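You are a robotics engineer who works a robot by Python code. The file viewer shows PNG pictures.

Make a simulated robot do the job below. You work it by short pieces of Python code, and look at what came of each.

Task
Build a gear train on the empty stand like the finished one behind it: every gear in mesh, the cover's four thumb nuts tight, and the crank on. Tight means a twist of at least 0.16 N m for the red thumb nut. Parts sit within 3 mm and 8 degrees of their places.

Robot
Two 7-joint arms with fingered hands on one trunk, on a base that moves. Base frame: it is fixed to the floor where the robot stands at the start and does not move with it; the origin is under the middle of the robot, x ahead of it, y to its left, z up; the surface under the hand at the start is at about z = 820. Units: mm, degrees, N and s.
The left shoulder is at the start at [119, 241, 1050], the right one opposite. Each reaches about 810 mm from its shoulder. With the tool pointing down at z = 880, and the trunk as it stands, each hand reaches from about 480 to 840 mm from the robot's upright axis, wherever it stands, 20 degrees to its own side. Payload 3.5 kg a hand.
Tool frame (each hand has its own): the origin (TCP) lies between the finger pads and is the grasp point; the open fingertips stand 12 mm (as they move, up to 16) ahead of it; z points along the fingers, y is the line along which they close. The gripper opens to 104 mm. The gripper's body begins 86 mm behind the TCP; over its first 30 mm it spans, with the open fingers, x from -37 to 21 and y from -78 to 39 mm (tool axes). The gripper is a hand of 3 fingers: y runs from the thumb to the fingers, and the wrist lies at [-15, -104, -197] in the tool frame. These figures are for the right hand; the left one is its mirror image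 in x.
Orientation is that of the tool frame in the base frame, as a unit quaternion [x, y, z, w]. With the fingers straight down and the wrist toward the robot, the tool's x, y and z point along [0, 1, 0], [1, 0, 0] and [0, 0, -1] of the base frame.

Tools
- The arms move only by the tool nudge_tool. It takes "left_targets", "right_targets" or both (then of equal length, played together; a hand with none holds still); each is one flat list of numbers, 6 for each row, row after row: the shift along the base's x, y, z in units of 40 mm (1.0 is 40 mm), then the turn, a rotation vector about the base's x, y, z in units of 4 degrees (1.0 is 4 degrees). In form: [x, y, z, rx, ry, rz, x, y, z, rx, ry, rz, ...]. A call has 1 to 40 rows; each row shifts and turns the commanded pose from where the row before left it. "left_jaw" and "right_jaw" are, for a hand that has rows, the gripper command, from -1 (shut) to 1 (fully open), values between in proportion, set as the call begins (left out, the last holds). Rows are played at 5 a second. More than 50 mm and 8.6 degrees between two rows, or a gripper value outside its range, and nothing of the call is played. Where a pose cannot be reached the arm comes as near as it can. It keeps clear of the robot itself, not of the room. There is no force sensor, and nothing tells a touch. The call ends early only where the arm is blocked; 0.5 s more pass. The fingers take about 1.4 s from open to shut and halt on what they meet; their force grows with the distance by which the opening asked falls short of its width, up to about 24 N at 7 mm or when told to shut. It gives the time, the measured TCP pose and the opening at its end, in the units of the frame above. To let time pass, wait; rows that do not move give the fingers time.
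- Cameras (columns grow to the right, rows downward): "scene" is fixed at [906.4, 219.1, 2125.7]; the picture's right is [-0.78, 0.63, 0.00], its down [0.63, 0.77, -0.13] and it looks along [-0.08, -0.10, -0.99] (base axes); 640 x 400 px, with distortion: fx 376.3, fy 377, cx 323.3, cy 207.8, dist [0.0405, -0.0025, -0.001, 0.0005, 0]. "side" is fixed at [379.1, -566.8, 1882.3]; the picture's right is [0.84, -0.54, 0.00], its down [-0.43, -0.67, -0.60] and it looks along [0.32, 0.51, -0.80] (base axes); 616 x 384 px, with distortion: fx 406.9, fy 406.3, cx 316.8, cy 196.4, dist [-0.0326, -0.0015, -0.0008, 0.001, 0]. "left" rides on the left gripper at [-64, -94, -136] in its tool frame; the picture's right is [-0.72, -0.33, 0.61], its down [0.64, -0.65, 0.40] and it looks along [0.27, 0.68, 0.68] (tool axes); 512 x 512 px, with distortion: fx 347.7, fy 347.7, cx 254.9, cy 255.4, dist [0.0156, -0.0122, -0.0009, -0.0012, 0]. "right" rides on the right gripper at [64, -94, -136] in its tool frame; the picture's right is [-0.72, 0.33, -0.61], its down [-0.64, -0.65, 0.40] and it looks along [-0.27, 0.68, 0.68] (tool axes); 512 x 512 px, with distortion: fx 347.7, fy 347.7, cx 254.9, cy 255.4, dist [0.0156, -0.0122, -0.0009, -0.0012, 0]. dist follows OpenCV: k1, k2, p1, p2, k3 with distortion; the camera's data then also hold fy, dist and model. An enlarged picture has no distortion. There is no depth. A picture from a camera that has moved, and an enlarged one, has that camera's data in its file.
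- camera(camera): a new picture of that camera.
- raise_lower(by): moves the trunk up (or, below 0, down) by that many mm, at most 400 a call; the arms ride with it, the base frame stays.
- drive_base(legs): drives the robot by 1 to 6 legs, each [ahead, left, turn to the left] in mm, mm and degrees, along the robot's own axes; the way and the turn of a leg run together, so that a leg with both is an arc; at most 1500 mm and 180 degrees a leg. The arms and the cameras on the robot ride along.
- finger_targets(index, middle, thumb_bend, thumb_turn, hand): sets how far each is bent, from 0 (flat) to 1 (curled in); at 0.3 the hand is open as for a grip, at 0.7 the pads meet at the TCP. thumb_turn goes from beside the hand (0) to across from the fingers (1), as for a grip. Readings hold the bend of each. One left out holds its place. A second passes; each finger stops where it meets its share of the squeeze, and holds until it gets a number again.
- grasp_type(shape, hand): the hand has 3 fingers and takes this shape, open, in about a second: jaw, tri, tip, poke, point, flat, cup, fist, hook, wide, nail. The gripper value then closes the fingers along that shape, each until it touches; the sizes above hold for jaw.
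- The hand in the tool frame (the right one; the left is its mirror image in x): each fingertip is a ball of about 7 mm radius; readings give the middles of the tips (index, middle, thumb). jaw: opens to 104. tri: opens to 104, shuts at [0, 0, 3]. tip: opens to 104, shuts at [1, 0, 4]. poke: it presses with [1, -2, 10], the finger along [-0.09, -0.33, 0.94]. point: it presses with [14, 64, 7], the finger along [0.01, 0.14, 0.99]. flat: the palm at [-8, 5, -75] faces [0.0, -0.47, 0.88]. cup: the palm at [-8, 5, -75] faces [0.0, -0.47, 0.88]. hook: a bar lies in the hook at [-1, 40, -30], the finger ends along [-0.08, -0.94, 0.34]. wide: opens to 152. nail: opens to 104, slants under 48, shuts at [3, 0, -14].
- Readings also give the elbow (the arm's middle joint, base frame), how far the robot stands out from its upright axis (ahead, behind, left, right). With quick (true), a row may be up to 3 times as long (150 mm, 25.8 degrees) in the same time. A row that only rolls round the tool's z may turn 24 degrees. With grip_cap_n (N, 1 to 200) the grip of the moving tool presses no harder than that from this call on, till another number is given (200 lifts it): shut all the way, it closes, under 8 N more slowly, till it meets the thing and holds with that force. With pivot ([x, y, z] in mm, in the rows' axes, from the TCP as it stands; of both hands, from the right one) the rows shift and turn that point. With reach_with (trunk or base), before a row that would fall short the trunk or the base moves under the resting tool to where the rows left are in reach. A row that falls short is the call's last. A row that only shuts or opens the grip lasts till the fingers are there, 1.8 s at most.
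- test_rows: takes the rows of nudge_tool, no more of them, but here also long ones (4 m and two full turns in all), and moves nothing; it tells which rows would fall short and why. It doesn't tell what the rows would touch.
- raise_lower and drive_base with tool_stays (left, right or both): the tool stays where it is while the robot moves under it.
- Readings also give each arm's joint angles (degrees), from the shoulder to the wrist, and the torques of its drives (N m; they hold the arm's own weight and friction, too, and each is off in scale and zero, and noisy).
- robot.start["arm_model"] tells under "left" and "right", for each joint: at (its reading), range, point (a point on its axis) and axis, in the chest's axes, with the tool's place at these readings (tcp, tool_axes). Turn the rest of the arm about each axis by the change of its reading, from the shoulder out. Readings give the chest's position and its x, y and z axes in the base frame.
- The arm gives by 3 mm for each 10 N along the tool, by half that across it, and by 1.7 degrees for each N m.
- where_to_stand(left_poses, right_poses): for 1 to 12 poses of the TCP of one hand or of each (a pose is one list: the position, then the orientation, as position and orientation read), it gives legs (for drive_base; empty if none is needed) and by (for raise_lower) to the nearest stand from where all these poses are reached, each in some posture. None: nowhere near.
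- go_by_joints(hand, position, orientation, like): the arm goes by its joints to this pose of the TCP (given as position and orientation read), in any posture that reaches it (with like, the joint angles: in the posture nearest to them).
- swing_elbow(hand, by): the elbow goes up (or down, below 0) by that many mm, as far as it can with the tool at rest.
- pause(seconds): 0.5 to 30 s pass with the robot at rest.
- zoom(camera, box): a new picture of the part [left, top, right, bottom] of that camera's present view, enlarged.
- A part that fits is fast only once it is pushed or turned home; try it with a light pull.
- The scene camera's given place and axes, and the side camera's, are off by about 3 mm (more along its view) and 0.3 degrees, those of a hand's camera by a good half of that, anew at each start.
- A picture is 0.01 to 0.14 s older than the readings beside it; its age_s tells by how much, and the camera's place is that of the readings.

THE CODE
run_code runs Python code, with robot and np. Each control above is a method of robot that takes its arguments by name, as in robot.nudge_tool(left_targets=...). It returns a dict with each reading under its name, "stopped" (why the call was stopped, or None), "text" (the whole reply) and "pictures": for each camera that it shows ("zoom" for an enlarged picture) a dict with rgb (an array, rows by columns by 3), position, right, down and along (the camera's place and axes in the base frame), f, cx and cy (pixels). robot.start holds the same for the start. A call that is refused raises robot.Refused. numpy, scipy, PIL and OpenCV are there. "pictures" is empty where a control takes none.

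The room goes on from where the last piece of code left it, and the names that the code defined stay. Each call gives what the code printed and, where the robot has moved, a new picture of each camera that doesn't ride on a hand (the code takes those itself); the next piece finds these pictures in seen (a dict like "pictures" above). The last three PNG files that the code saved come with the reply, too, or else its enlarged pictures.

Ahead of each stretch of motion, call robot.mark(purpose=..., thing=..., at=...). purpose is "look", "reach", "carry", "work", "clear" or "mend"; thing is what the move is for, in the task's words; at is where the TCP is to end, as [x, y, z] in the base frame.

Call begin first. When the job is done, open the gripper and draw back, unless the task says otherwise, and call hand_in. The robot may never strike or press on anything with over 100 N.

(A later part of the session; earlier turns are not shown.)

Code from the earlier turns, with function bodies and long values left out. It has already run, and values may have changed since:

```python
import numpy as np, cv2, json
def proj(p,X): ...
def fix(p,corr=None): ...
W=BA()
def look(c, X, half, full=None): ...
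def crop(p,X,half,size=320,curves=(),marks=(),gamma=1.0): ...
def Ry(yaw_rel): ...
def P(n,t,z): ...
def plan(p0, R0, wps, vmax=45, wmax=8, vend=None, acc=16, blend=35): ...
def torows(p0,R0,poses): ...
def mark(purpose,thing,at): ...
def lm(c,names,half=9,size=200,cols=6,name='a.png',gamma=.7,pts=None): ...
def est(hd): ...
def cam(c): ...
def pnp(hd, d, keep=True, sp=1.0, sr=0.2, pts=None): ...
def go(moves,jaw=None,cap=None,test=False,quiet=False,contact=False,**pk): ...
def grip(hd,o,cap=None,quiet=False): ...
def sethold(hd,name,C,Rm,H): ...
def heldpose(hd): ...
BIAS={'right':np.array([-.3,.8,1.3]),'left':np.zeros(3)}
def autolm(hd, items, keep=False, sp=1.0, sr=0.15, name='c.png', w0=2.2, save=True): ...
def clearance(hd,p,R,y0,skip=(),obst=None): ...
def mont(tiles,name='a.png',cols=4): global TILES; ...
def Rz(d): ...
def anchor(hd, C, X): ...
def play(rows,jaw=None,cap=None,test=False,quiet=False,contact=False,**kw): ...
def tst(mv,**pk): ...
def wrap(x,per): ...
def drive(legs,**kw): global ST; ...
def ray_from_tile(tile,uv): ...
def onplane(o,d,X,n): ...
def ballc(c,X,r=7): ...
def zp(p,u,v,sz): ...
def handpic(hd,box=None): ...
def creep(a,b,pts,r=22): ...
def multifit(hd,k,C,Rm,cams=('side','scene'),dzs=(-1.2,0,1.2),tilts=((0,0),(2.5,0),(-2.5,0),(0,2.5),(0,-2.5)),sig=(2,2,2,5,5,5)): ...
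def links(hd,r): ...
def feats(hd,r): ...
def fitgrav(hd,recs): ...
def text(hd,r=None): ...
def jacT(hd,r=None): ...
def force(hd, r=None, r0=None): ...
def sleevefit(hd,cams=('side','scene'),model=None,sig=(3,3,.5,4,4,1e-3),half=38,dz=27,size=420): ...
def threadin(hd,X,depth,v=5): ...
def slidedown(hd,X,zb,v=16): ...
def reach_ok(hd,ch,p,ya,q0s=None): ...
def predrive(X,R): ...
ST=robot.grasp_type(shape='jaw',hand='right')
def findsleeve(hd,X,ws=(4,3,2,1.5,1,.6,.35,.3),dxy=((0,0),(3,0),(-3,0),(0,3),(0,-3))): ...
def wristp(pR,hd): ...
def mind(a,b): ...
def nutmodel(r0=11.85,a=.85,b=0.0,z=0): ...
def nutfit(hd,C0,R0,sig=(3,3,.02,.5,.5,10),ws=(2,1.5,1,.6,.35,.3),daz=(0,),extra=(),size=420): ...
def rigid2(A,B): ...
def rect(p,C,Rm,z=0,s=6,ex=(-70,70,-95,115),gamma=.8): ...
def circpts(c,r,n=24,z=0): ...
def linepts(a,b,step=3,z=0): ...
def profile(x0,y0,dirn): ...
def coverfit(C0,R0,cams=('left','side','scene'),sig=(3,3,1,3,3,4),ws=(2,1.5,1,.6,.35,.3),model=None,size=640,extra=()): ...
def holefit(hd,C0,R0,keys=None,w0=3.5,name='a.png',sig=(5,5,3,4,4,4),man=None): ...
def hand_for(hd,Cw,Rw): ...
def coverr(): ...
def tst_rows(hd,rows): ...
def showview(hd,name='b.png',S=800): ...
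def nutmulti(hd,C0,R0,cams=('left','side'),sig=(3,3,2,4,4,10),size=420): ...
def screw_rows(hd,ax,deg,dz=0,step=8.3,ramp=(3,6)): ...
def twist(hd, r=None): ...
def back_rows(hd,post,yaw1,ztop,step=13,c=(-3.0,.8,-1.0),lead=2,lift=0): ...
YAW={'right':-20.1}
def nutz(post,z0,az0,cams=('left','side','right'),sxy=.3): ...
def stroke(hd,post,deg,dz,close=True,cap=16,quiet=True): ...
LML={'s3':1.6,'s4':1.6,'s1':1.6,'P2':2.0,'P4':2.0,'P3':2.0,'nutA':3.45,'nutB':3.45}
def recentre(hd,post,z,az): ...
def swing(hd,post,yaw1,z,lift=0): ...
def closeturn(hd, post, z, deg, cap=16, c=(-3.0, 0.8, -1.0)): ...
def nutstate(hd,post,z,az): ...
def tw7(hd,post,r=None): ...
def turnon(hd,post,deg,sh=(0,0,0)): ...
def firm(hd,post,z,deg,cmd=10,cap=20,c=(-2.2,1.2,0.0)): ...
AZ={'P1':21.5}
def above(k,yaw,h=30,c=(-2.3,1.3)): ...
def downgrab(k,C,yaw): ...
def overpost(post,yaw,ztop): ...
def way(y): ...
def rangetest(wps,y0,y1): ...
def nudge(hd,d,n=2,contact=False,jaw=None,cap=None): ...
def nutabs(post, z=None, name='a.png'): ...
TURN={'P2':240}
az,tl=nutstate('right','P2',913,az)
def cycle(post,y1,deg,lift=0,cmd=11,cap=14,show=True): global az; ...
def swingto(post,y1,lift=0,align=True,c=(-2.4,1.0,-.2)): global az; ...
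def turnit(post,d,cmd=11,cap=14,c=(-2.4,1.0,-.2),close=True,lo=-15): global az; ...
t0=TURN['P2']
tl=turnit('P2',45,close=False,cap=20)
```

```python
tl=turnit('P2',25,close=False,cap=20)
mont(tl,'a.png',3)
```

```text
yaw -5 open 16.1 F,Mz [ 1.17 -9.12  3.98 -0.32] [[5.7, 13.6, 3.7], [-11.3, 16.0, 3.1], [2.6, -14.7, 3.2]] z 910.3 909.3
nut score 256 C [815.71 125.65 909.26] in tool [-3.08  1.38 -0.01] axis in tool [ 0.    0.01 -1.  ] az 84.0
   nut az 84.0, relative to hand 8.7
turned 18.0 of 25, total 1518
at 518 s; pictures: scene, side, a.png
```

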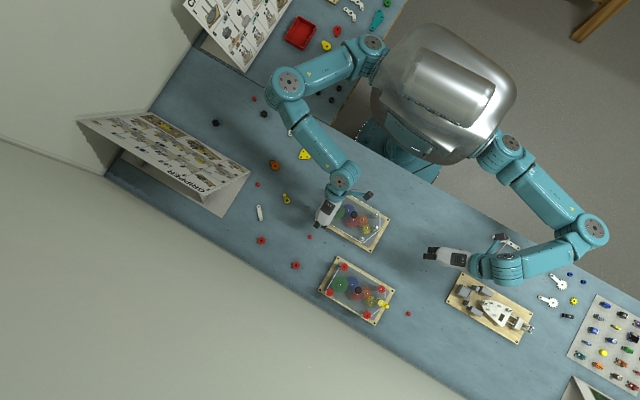

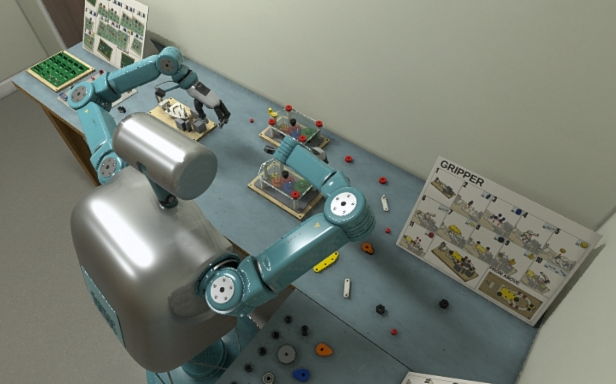

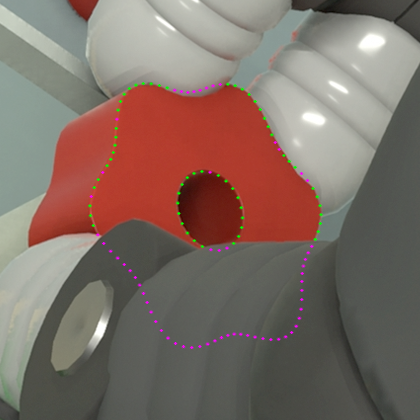

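```python
def lasttwist(post,d=30):
    global az
    grip('right',28,quiet=True)
    az,tl=recentre('right',post,913.5-TURN[post]/360,az)
    return tl+turnit(post,d,cmd=8,cap=24,c=(-1.0,1.2,0.2))
tl=lasttwist('P2')
mont(tl,'a.png',3)
```

```text
nut score 462 C [816.07 126.81 909.28] in tool [-0.21  1.63  0.93] axis in tool [ 0.01 -0.   -1.  ] az 85.5
anchor right [-1.14  0.26  0.  ]
yaw -35 open 14.8 F,Mz [-1.38 -3.8   0.62 -0.23] [[7.2, 12.6, 2.3], [-11.4, 15.7, 4.6], [-6.1, -14.2, 2.2]] z 909.9 909.4
nut score 298 C [815.52 124.51 909.2 ] in tool [-3.32  2.43  0.18] axis in tool [ 0.   -0.01 -1.  ] az 83.4
   nut az 83.4, relative to hand -21.8
turned 2.0 of 30, total 1520
at 522 s; pictures: scene, side, a.png
```

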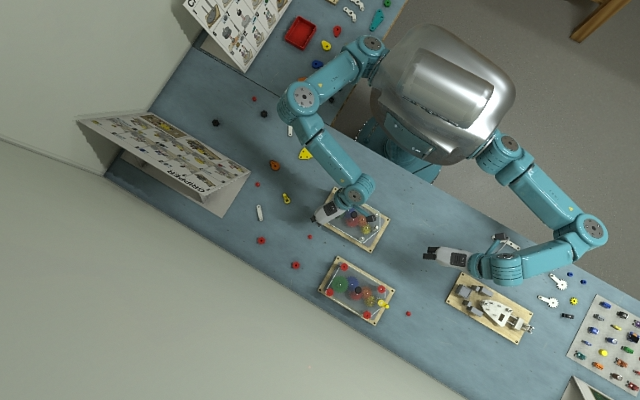

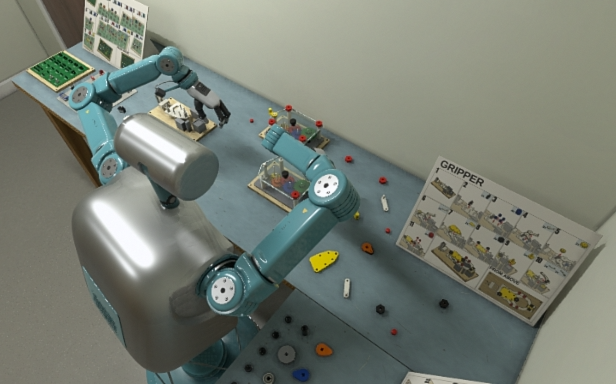

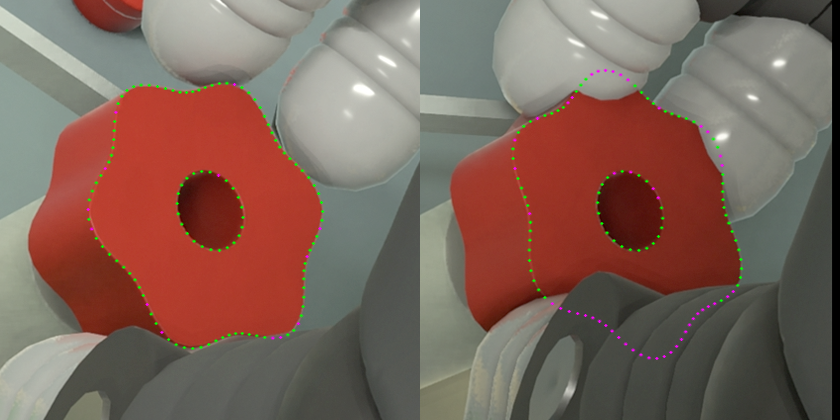

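```python
AZ['P2']=az
p,R=est('right'); a,Ra=above('nutB',19)
wps=[(p,R)]*0+[(p+[0,0,26],R,20),(P(900,-245,925),Ry(-5)),(a+[0,0,14],Ra),(a,Ra,20)]
rows=[np.zeros(6)]*3+torows(p,R,plan(p,R,wps)); print(len(rows),tst_rows('right',rows))
mark('reach','thumb nut',a-[0,0,30])
play({'right':rows},{'right':40}); YAW['right']=19
C,Rm,tl=nutfit('right',W['nutB'],Rz(AZ['nutB']),ws=(3,2,1.5,1,.6,.35,.3))
autolm('left',{k:v for k,v in LML.items() if k not in('P2','nutB')},w0=3.5,save=False)
C2,Rm2,t2=nutz('P2',909.3,az,cams=('left','side'),sxy=.1)
C2,Rm2,t3=nutz('P1',909.3,21,cams=('left','side'),sxy=.1)
mont(tl+t2+t3,'a.png',3)
```

```text
14 ok
right t=526.0 est [1031.33   44.35  861.72] nt [ 982.93 -315.35] yaw 19.0 reading-pred [0.91 1.53 1.47] [-0.05  0.15 -0.07] open 41.9 tips [[6.8, 28.0, 3.9], [-11.3, 27.1, 3.8], [-1.1, -27.9, 3.0]] 
   q [110.6, 23.3, -97.5, 51.8, 95.9, -51.2, 1.5] tau [12.14, -0.05, 5.79, -0.02, 0.06, 0.83, 0.1] elbow [ 619. -430. 1068.] 
nut score 393 C [1033.85   43.21  832.47] in tool [-2.5   1.27 29.24] axis in tool [-0.01  0.01 -1.  ] az 38.8
pnp left shift [-0.59 -0.14  0.81  0.1  -0.01 -0.04] sd [0.16 0.2  0.29 0.04 0.03 0.03] res mm 0.52 -> p [629.24 434.23 983.9 ] yaw -69.78 tilt 0.26
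P2 nut top z 909.55 xy off [-0.02  0.15] az 23.7 tilt [0. 0.] 542
P1 nut top z 909.39 xy off [-0.08  0.32] az 22.0 tilt [-0. -0.] 550
at 526 s; pictures: scene, side, a.png
```

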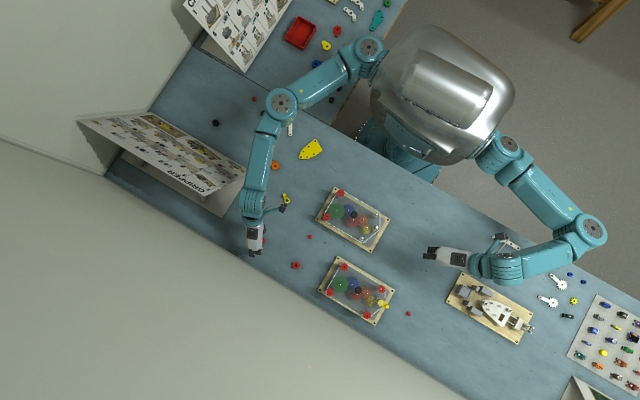

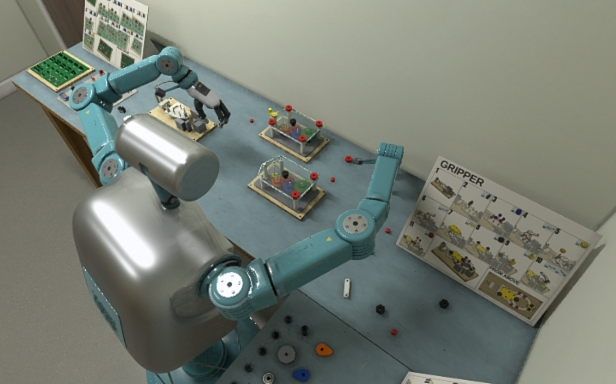

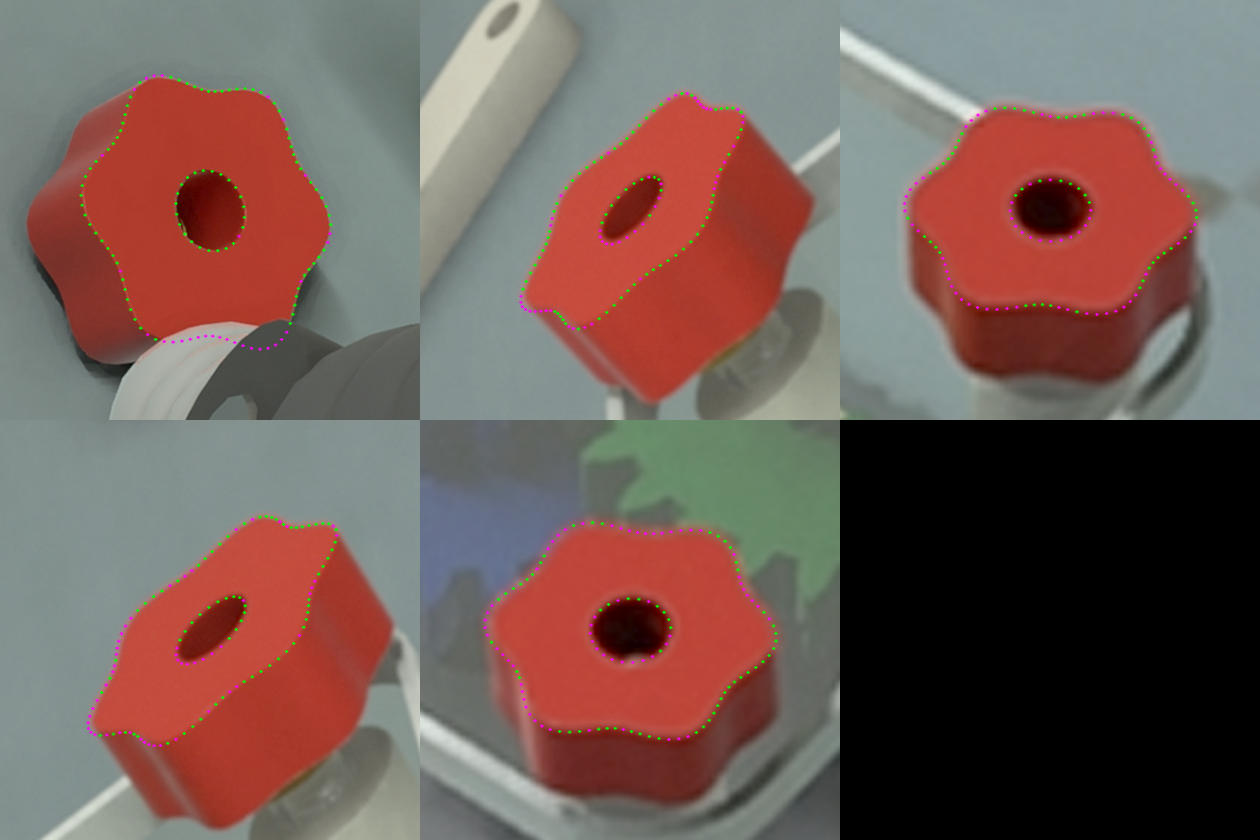

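```python
W['N1']=np.array([*W['P1'][:2],909.45]); W['N2']=np.array([*W['P2'][:2],909.5])
C3,R3,tl=downgrab('nutB',C,19)
mont(tl,'a.png',2)
```

```text
anchor right [-0.69 -0.19  0.  ]
nut score 420 C [1032.9    42.7   832.47] in tool [-2.26  1.26 -1.  ] axis in tool [-0.    0.01 -1.  ] az 38.9
right t=528.7 est [1030.29   43.47  831.46] nt [ 981.65 -315.82] yaw 18.9 reading-pred [-0.28  0.57  1.22] [ 0.03  0.07 -0.11] open 19.7 tips [[5.7, 15.1, 2.3], [-10.3, 16.2, 3.2], [0.1, -16.9, 3.2]] 
   q [107.5, 23.3, -97.6, 51.9, 94.1, -48.3, 1.8] tau [11.98, -0.6, 6.06, -0.24, 0.11, 0.75, 0.06] elbow [ 616. -430. 1050.] 
nut score 317 C [1032.93   42.3   832.47] in tool [-2.57  1.31 -1.02] axis in tool [-0.04 -0.01 -1.  ] az 35.5
at 529 s; pictures: scene, side, a.png
```

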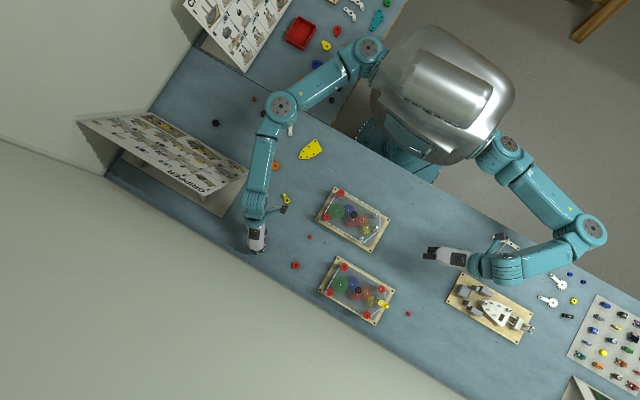

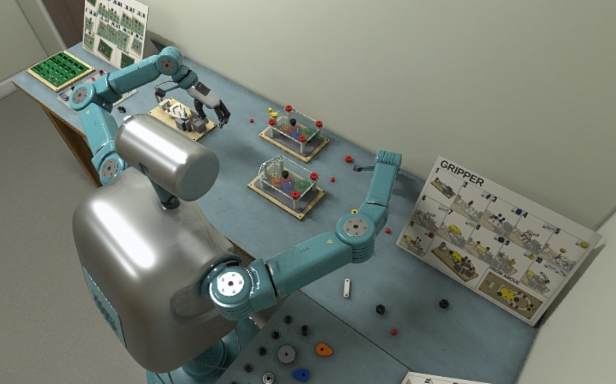

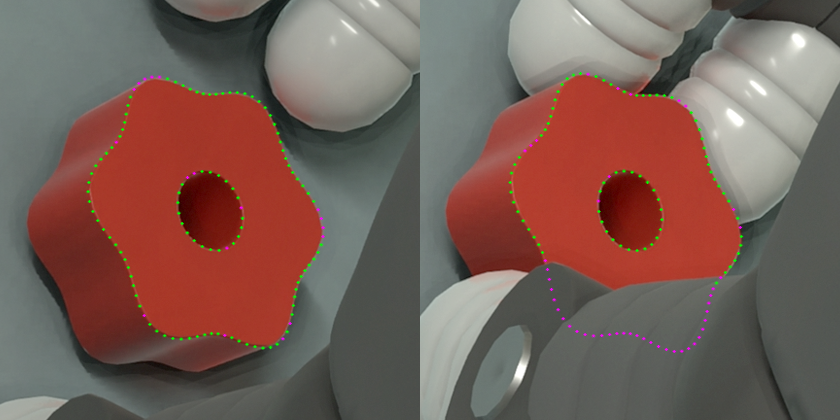

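```python
sethold('right','nut',C3,R3,13.2)
p,R=est('right')
wps=[(p+[0,0,30],R,20),(P(900,-290,915),Ry(45)),(P(760,-245,948),Ry(125))]
print(tst({'right':wps}))
mark('carry','thumb nut',W['P3']+[0,0,10])
go({'right':wps})
drive([[-18.7,135.7,0]])
print(BIAS)
t2=lm('right',['s1','s2','s3','s4','P3','P4','m1','N1','N2'],half=9,size=240,cols=4,name='b.png')
t3=lm('left',['s1','s3','s4','P3','P4','m1','m3','N1','N2','nutA'],half=9,size=240,cols=5,name='a.png')
```

```text
in tool: top [-2.57  1.31 -1.02] bottom [-2.11  1.38 12.17]
ok
right t=532.8 est [797.54  33.5  947.52] nt [ 759.84 -244.61] yaw 125.1 reading-pred [-1.12  1.7  -0.1 ] [0.36 0.06 0.19] open 18.3 tips [[6.3, 15.2, 3.3], [-12.3, 15.9, 3.8], [0.0, -16.8, 2.5]] 
   q [110.5, 29.6, -78.7, 74.2, 127.9, -99.8, -80.1] tau [10.41, -1.34, 6.7, 0.05, 0.47, -0.01, 0.12] elbow [ 597. -463. 1076.] 
base [260.24  88.28] 12.1 None L [741.5  324.08 984.9 ] R [ 760.54 -107.38  946.2 ]
{'right': array([-0.3,  0.8,  1.3]), 'left': array([0.4, 1.2, 0.8])}
at 534 s; pictures: scene, side, b.png, a.png
```

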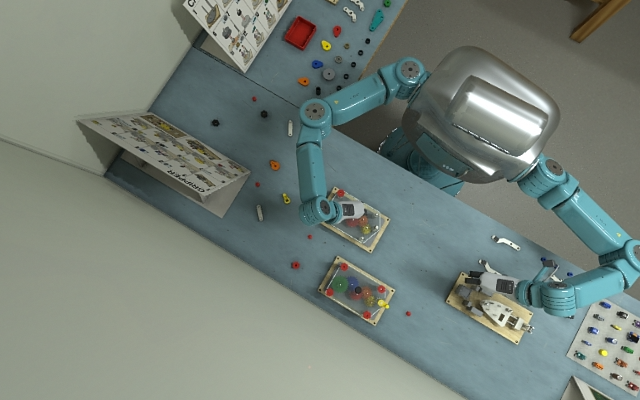

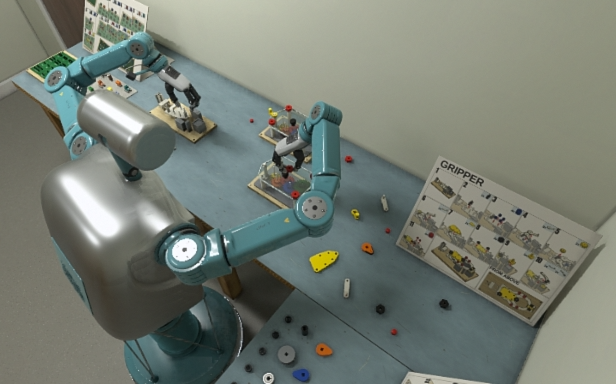

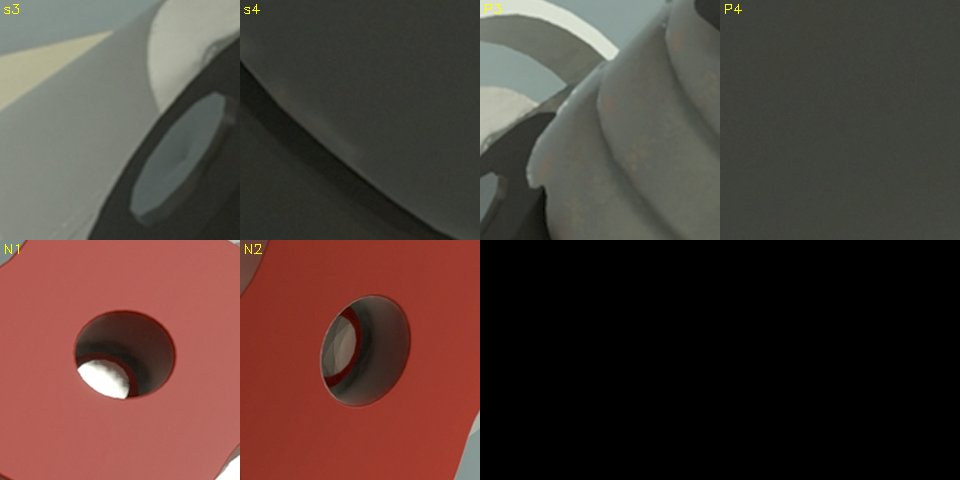

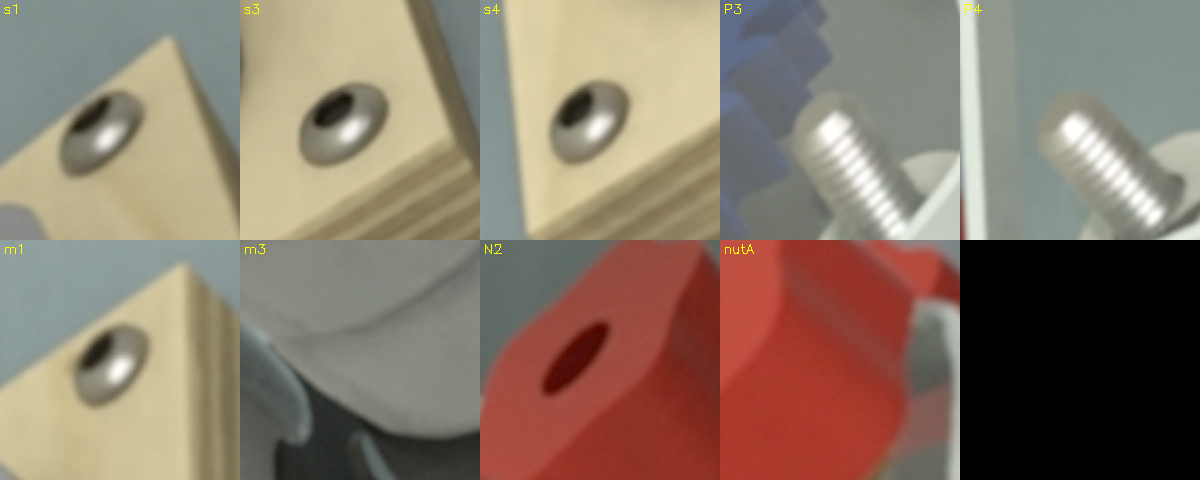

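```python
pnp('left',{'s1':(90,112),'s3':(333,110),'s4':(576,107),'P3':(815,112),'P4':(1057,113),'m1':(96,351),'N2':(576,358)},keep=False,sp=3,sr=.5)
LML={'s3':1.6,'s4':1.6,'s1':1.6,'m1':1.6,'P4':2.0,'N1':3.45,'N2':3.45,'mN1':3.45,'mN2':3.45}
W['mN1']=np.array([871.11,286.58,910.39]); W['mN2']=np.array([957.51,318.46,910.3])
autolm('left',LML,w0=.8)
mont(t2,'b.png',4); pnp('right',{'N1':(125,354),'N2':(366,351)},keep=False,sp=1.5,sr=.15)
def way(y): return [(P(722,-45,938),Ry(y-8)),(*overpost('P3',y,921),20)]
for y in (175,185,190): print(y,tst({'right':way(y)}))
for y1 in (-50,-60,-75): print(y1,rangetest(way(185),185,y1))
```

```text
pnp left shift [-1.61  1.13 -0.6   0.04 -0.01 -0.07] sd [0.26 0.22 0.32 0.04 0.04 0.03] res mm 0.26 -> p [581.89 561.83 984.3 ] yaw -69.72 tilt 0.08
pnp left shift [ 0.01 -0.75  0.42  0.09 -0.06  0.03] sd [0.25 0.18 0.35 0.03 0.04 0.03] res mm 0.31 -> p [581.9  561.09 984.72] yaw -69.69 tilt 0.11
pnp right shift [ 0.54 -0.31 -0.15 -0.01  0.02 -0.06] sd [0.12 0.14 0.3  0.15 0.14 0.08] res mm 0.02 -> p [751.24 162.19 946.05] yaw 125.13 tilt 0.23
175 ok
185 ok
190 ok
-50 (19, 'ok')
-60 (20, 'ok')
-75 (21, 'ok')
at 534 s; pictures: scene, side, c.png, b.png
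```

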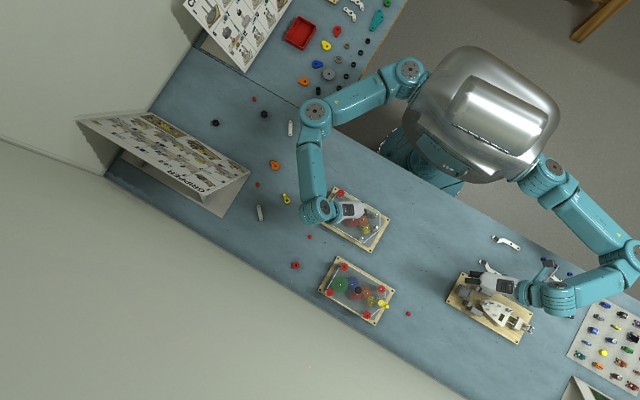

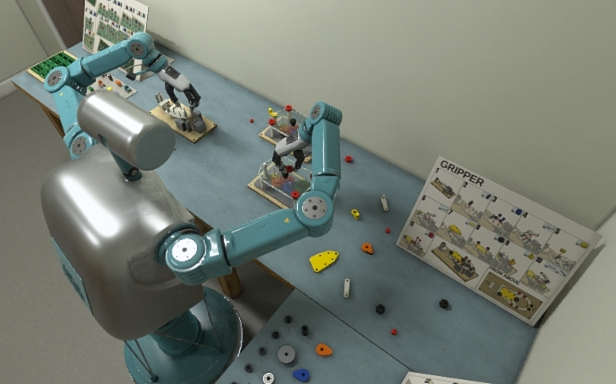

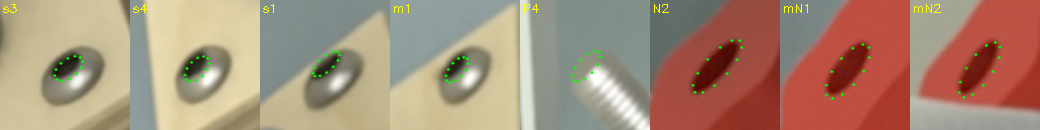

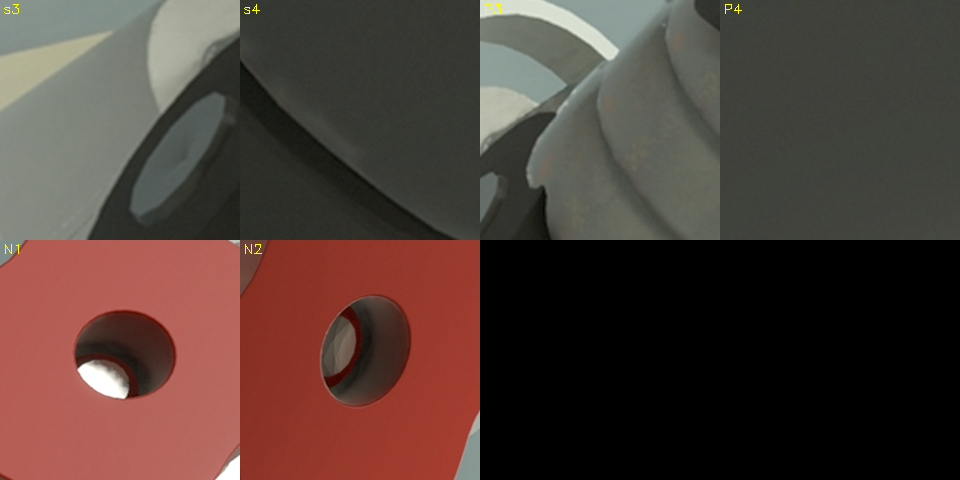

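```python
OB={'shaft':(W['white'],6,907.4),'knob':(P(758,-89,0),11,919)}
for y0,zt in ((16,909.3),(23,909.3),(25,909.3),(25,914),(25,912)):
    print(y0,zt,min((clearance('right',np.array([*W['P3'][:2],zt])-Ry(y)@[-2.4,1,0],Ry(y),y0,obst=OB)[0],y) for y in range(-70,191,5)), min((clearance('right',np.array([*W['P4'][:2],zt])-Ry(y)@[-2.4,1,0],Ry(y),y0,obst=OB)[0],y) for y in range(-110,151,5)))
go({'right':way(188)}); YAW['right']=188
autolm('left',LML,w0=3)
t2=lm('right',['s1','s2','s3','s4','P4','m1','N1','N2'],half=6,size=240,cols=4,name='b.png')
Ca,Ra,Cw=nutabs('P3')
mont(t2,'b.png',4)
```

```text
16 909.3 ((0.7, 'shaft'), 45) ((16.5, 'shaft'), 140)
23 909.3 ((-2.7, 'shaft'), 45) ((10.4, 'shaft'), 145)
25 909.3 ((-3.6, 'shaft'), 45) ((8.7, 'shaft'), 145)
25 914 ((0.4, 'shaft'), 45) ((11.7, 'shaft'), 145)
25 912 ((-1.3, 'shaft'), 45) ((10.3, 'shaft'), 145)
right t=537.9 est [684.33 221.23 919.78] nt [718.61 -29.31] yaw -172.0 reading-pred [0.69 0.12 0.42] [ 0.16  0.04 -0.1 ] open 18.2 tips [[6.3, 15.2, 3.3], [-11.4, 15.6, 3.8], [0.0, -16.8, 2.5]] 
   q [120.2, 6.6, -98.6, 70.4, 133.8, -112.8, -128.0] tau [10.27, 1.39, 6.3, -0.76, 0.37, -0.48, 0.1] elbow [ 635. -212. 1120.] 
pnp left shift [ 0.35  0.3  -1.2  -0.18  0.06  0.03] sd [0.25 0.2  0.39 0.04 0.04 0.03] res mm 0.63 -> p [582.25 561.39 983.53] yaw -69.66 tilt 0.16
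nut score 324 C [681.98 222.8  920.8 ] in tool [-2.5   1.33 -1.02] axis in tool [-0.04  0.02 -1.  ] az -156.5
abs top [682.84 223.28 919.94] vs hand [ 0.86  0.48 -0.86] scores [324, 116] bottom - post [ 1.51 -0.03  4.07]
at 538 s; pictures: scene, side, c.png, a.png, b.png
```

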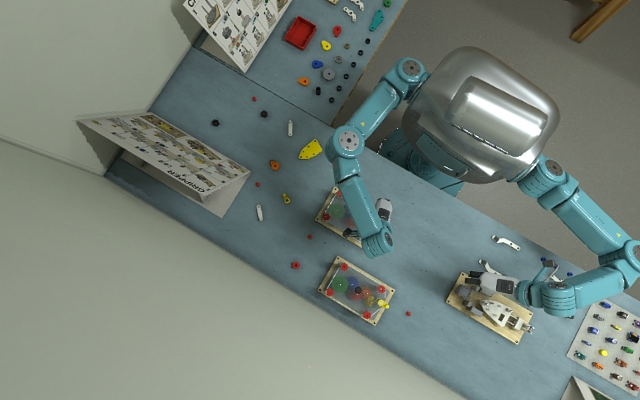

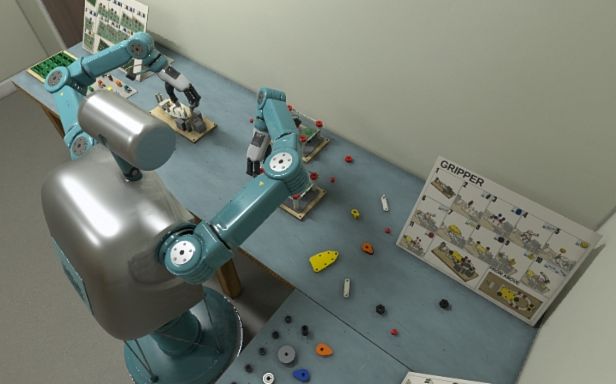

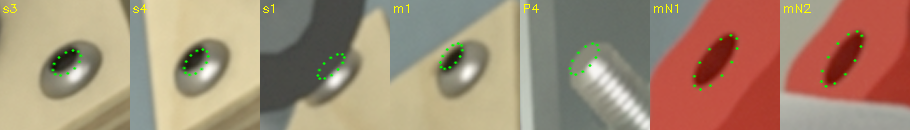

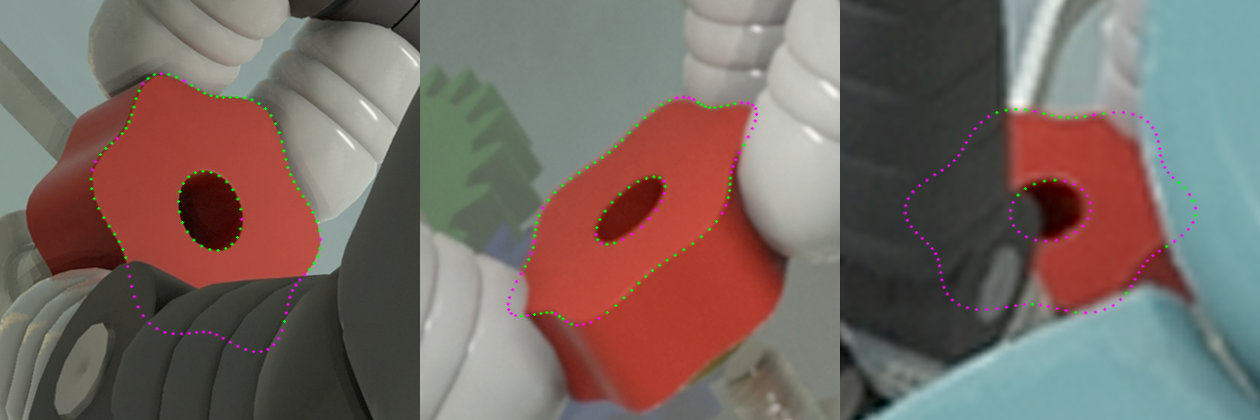

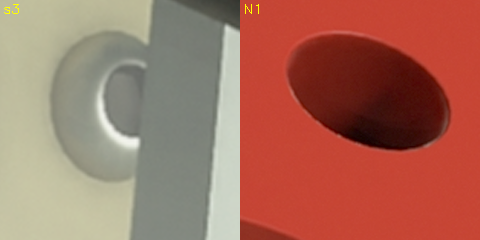

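```python
p,R=est('right')
def gridpic(c,x0,name,half=55,size=900):
    X=p+R@[x0,0,-12]; pic=look(c,X,half+4); im,(pp,A)=crop(pic,X,half,size,gamma=.7); q=fix(pic)
    for y in range(-50,51,10):
        for z in range(-40,11,10):
            w=proj(q,p+R@[x0,y,z])[0]@A[:,:2].T+A[:,2]; cv2.circle(im,(int(w[0]),int(w[1])),2,(255,255,0),-1)
            if z in(0,-40) or y in (-50,50): cv2.putText(im,'%d,%d'%(y,z),(int(w[0])+3,int(w[1])),0,.35,(255,255,0),1)
    return (im,(pp,A))
print(R.T@(fix(cam('left'))['position']-p))
mont([gridpic('left',-11,'a.png')],'a.png',1)
```

```text
[-426.29   10.78 -199.47]
at 538 s; pictures: a.png
```

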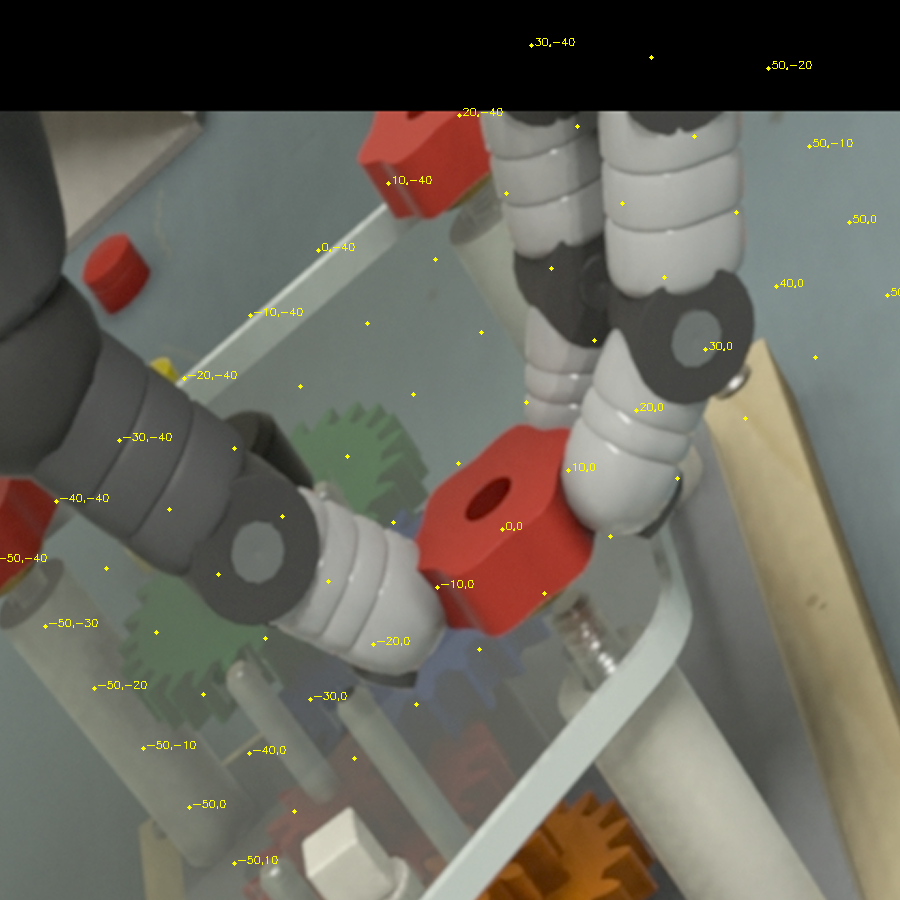

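```python
mont(t2,'b.png',4); pnp('right',{'s3':(129,101),'N1':(369,91)},keep=False,sp=1.5,sr=.15)
autolm('left',{k:v for k,v in LML.items() if k!='s1'},w0=1.5)
Ch,Rh=heldpose('right')[:2]
C,Rm,tl=nutmulti('right',Ch,Rh)
print('bottom - post',C-Rm[:,2]*13.2-W['P3'])
mont(tl,'a.png',3)
```

```text
pnp right shift [ 0.37  0.69 -1.13  0.04  0.03  0.06] sd [0.18 0.26 0.17 0.14 0.13 0.1 ] res mm 0.01 -> p [684.7  221.92 918.66] yaw -171.97 tilt 0.09
pnp left shift [-0.02  0.7   0.03 -0.06  0.01 -0.05] sd [0.31 0.49 0.56 0.08 0.06 0.06] res mm 0.3 -> p [582.23 562.08 983.55] yaw -69.71 tilt 0.22
nut score 333 C [682.34 223.5  919.68] in tool [-2.51  1.32 -1.02] axis in tool [-0.03  0.02 -1.  ] az -156.3
fit C [682.66 223.47 920.04] shift [ 0.31 -0.03  0.37] rot [0.3  0.16 0.35] axis [-0.03  0.01  1.  ] sd [0.08 0.07 0.06 0.46 0.53 0.92] inliers [(77, 120, 0.08), (76, 120, 0.091), (22, 120, 0.122)]
  in tool [-2.33  1.07 -1.38] bottom [683.04 223.27 906.85] az -156.0
bottom - post [1.3  0.24 4.17]
at 538 s; pictures: b.png, c.png, a.png
```

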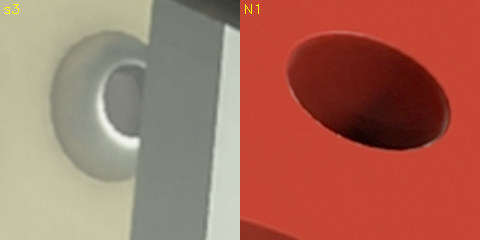

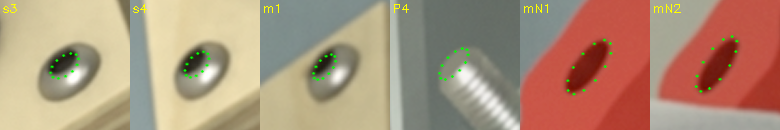

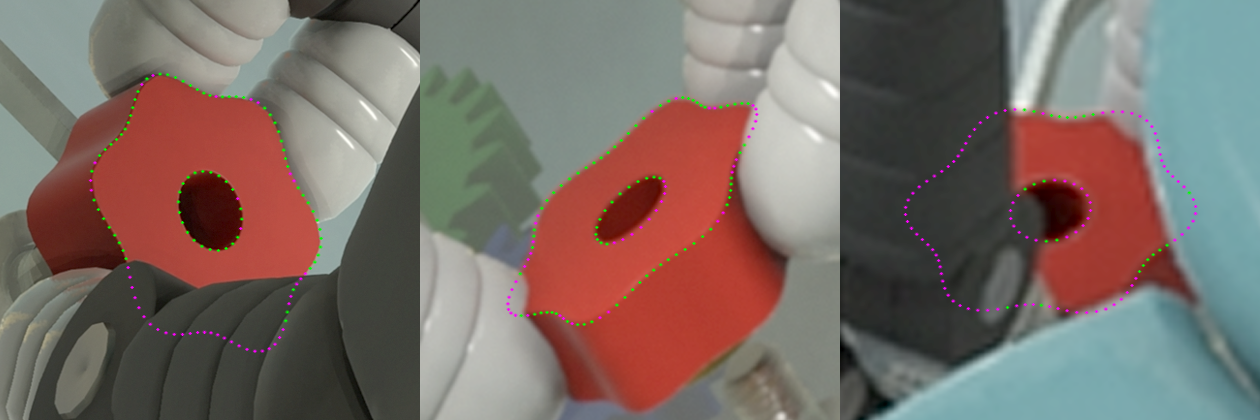

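```python
anchor('right',np.array([682.34,223.5,919.68]),C); sethold('right','nut',C,Rm,13.2)
B=C-Rm[:,2]*13.2
nudge('right',W['P3']+[0,0,1.3]-B)
Ca,Ra,Cw=nutabs('P3')
t2=lm('right',['s3','N1'],half=6,size=240,cols=4,name='b.png')
```

```text
anchor right [ 0.32 -0.03  0.36]
in tool: top [-2.51  1.33 -1.02] bottom [-2.14  1.09 12.17]
nut score 301 C [681.32 223.19 917.18] in tool [-2.51  1.33 -1.02] axis in tool [-0.04  0.02 -1.  ] az -156.2
abs top [681.27 222.82 917.47] vs hand [-0.06 -0.38  0.29] scores [345, 71] bottom - post [-0.02 -0.46  1.59]
at 539 s; pictures: scene, side, a.png, b.png
```

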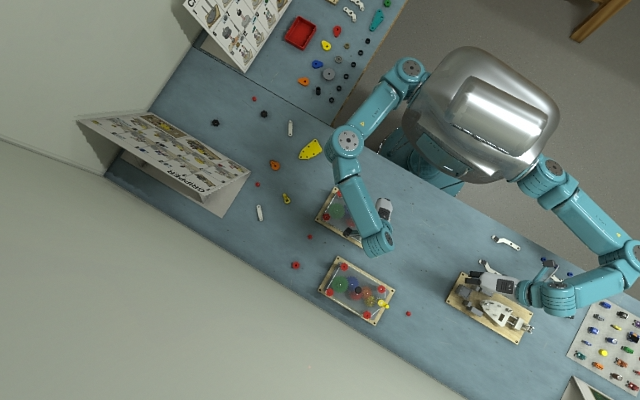

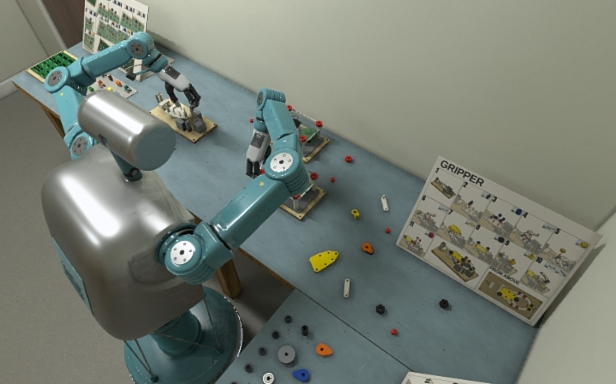

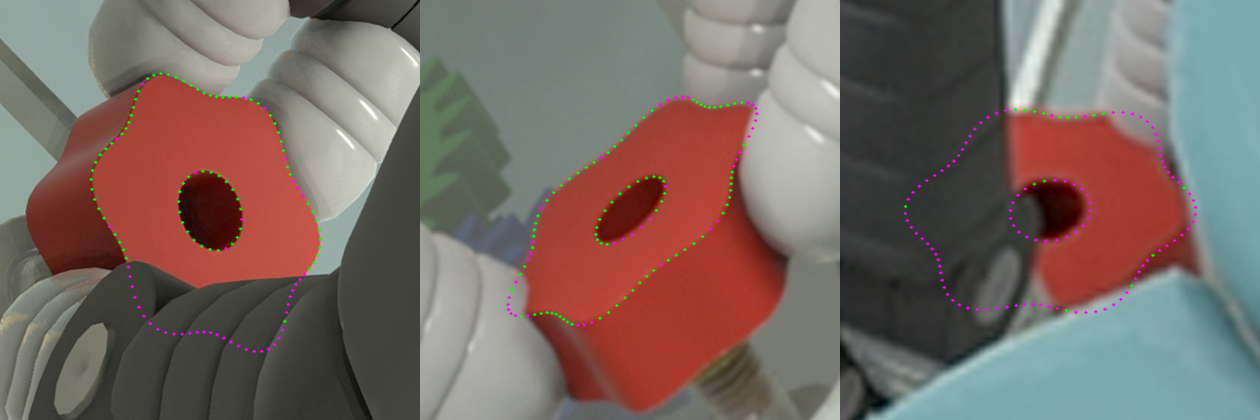

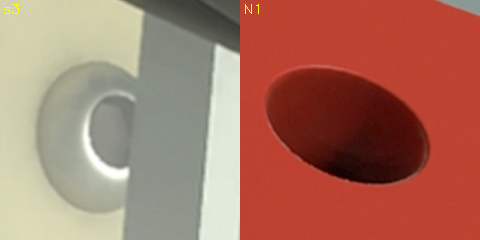

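```python
anchor('right',Ca,Cw); r0=ST
nudge('right',[.05,.3,912.5-Cw[2]],n=3,contact=True)
print('force',force('right',ST,r0))
Ca,Ra,Cw=nutabs('P3')
```

```text
anchor right [-0.06 -0.38  0.29]
force [-0.43 -0.07 -0.14]
nut score 303 C [681.71 223.03 912.5 ] in tool [-2.25  1.03 -1.02] axis in tool [-0.01  0.   -1.  ] az -157.0
abs top [681.78 223.   913.82] vs hand [ 0.07 -0.03  1.32] scores [337, 101] bottom - post [ 0.14 -0.12 -2.06]
at 540 s; pictures: scene, side, a.png
```

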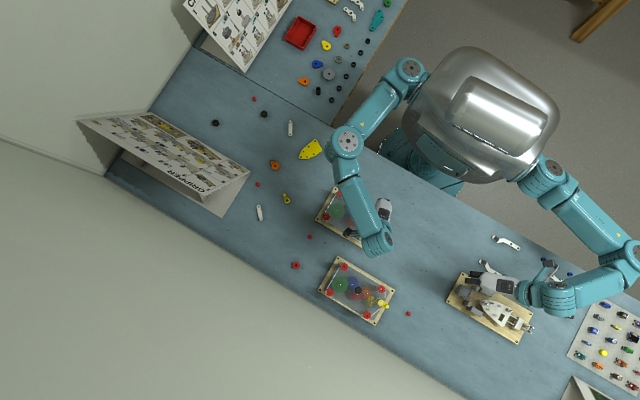

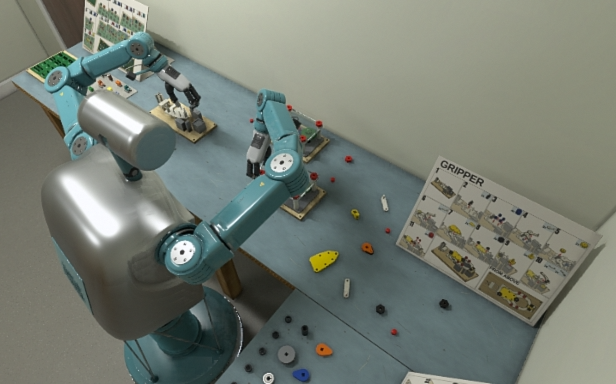

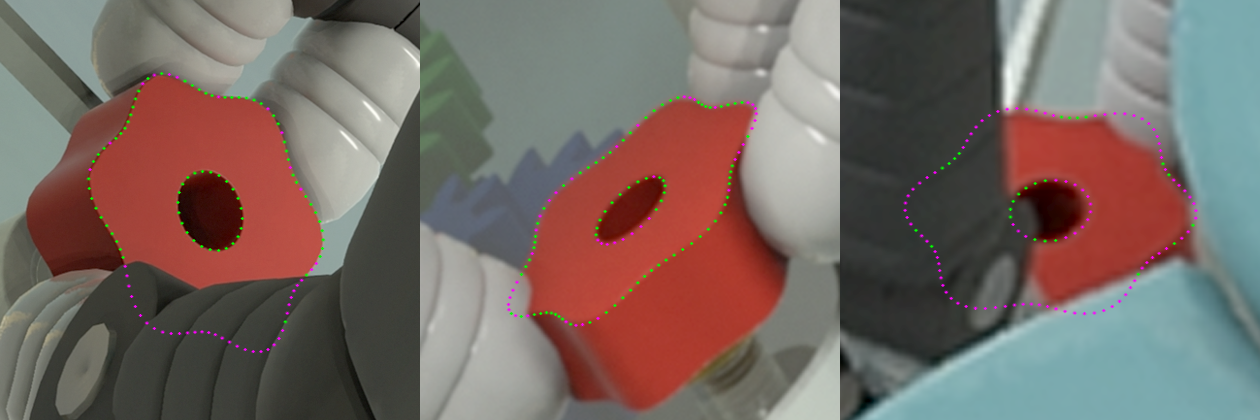

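```python
p,R=est('right'); mark('work','thumb nut',p)
print(tst_rows('right',screw_rows('right',W['P3'],-258,-.8)))
stroke('right','P3',258,-.8,close=False)
az0_=-157.0-258; 
az,tl=nutstate('right','P3',912.9,az0_); lag=wrap(az-az0_,60); TURN['P3']=258-lag; print(TURN)
autolm('left',LML,w0=3,save=False)
C,Rm,t2=nutz('P3',912.9,az,cams=('left','side'),sxy=.3)
print(est('right')[0],ST['right_position'])
mont(tl+t2,'a.png',3)
```

```text
ok
yaw -70 open 17.1 ext [ 0.82 -1.49  0.75 -0.2   0.39 -0.01 -0.08] F,Mz [-2.61  0.68  2.37  0.02]
nut score 306 C [681.79 223.8  912.9 ] in tool [-1.7   0.45 -2.22] axis in tool [-0.01  0.02 -1.  ] az -53.8
   nut az -53.8, relative to hand -4.1
{'P2': np.float64(1519.6968532599622), 'P3': np.float64(256.8037845308585)}
pnp left shift [ 0.26 -0.27  1.02  0.18  0.04 -0.05] sd [0.25 0.22 0.43 0.04 0.04 0.04] res mm 0.38 -> p [582.49 561.82 984.58] yaw -69.76 tilt 0.03
P3 nut top z 913.39 xy off [-0.34 -0.02] az 6.9 tilt [ 0.02 -0.  ] 92
[682.79 225.24 910.68] [682.8, 225.7, 914.5]
at 547 s; pictures: scene, side, a.png
```

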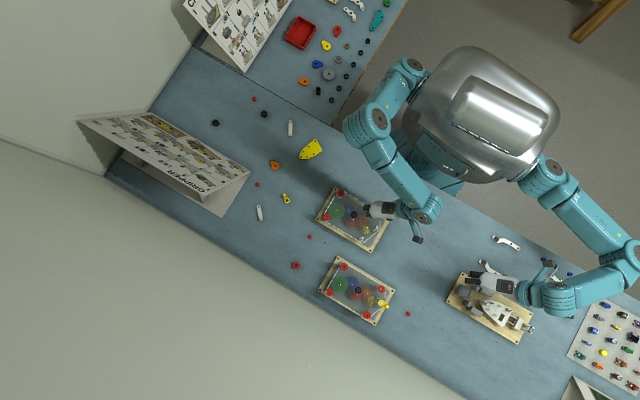

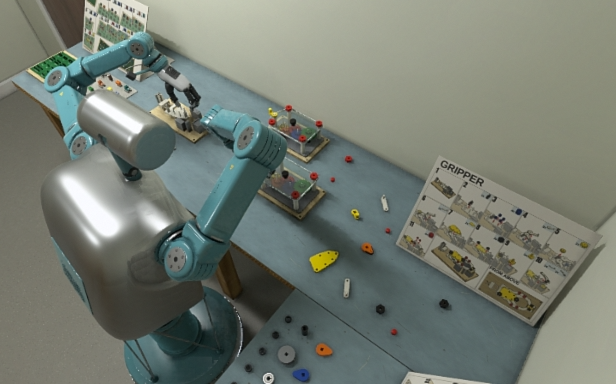

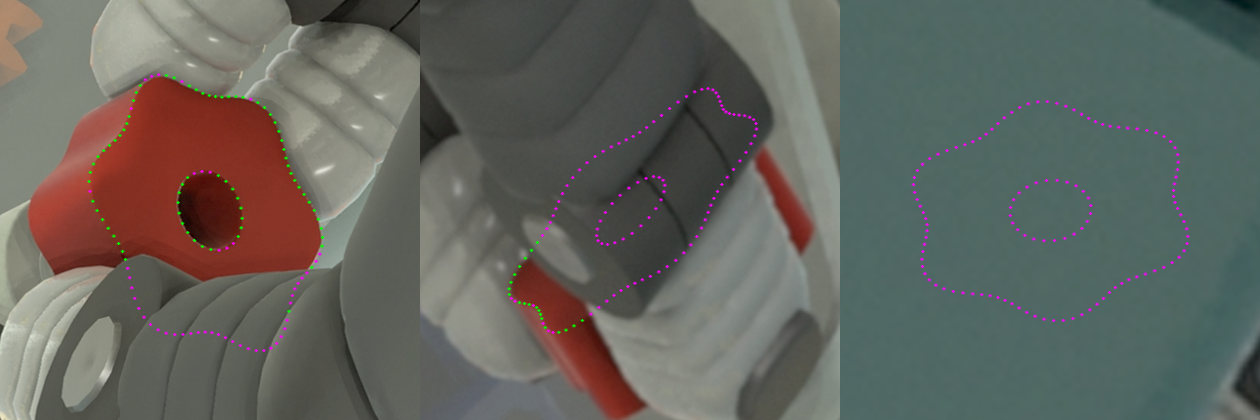

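```python
t2=lm('right',['s1','s2','s3','s4','P4','m1','m3','N1','N2','mN1'],half=7,size=240,cols=4,name='b.png')
showview('right','a.png'); mont(t2,'b.png',4)
```

```text
at 547 s; pictures: a.png, b.png
```

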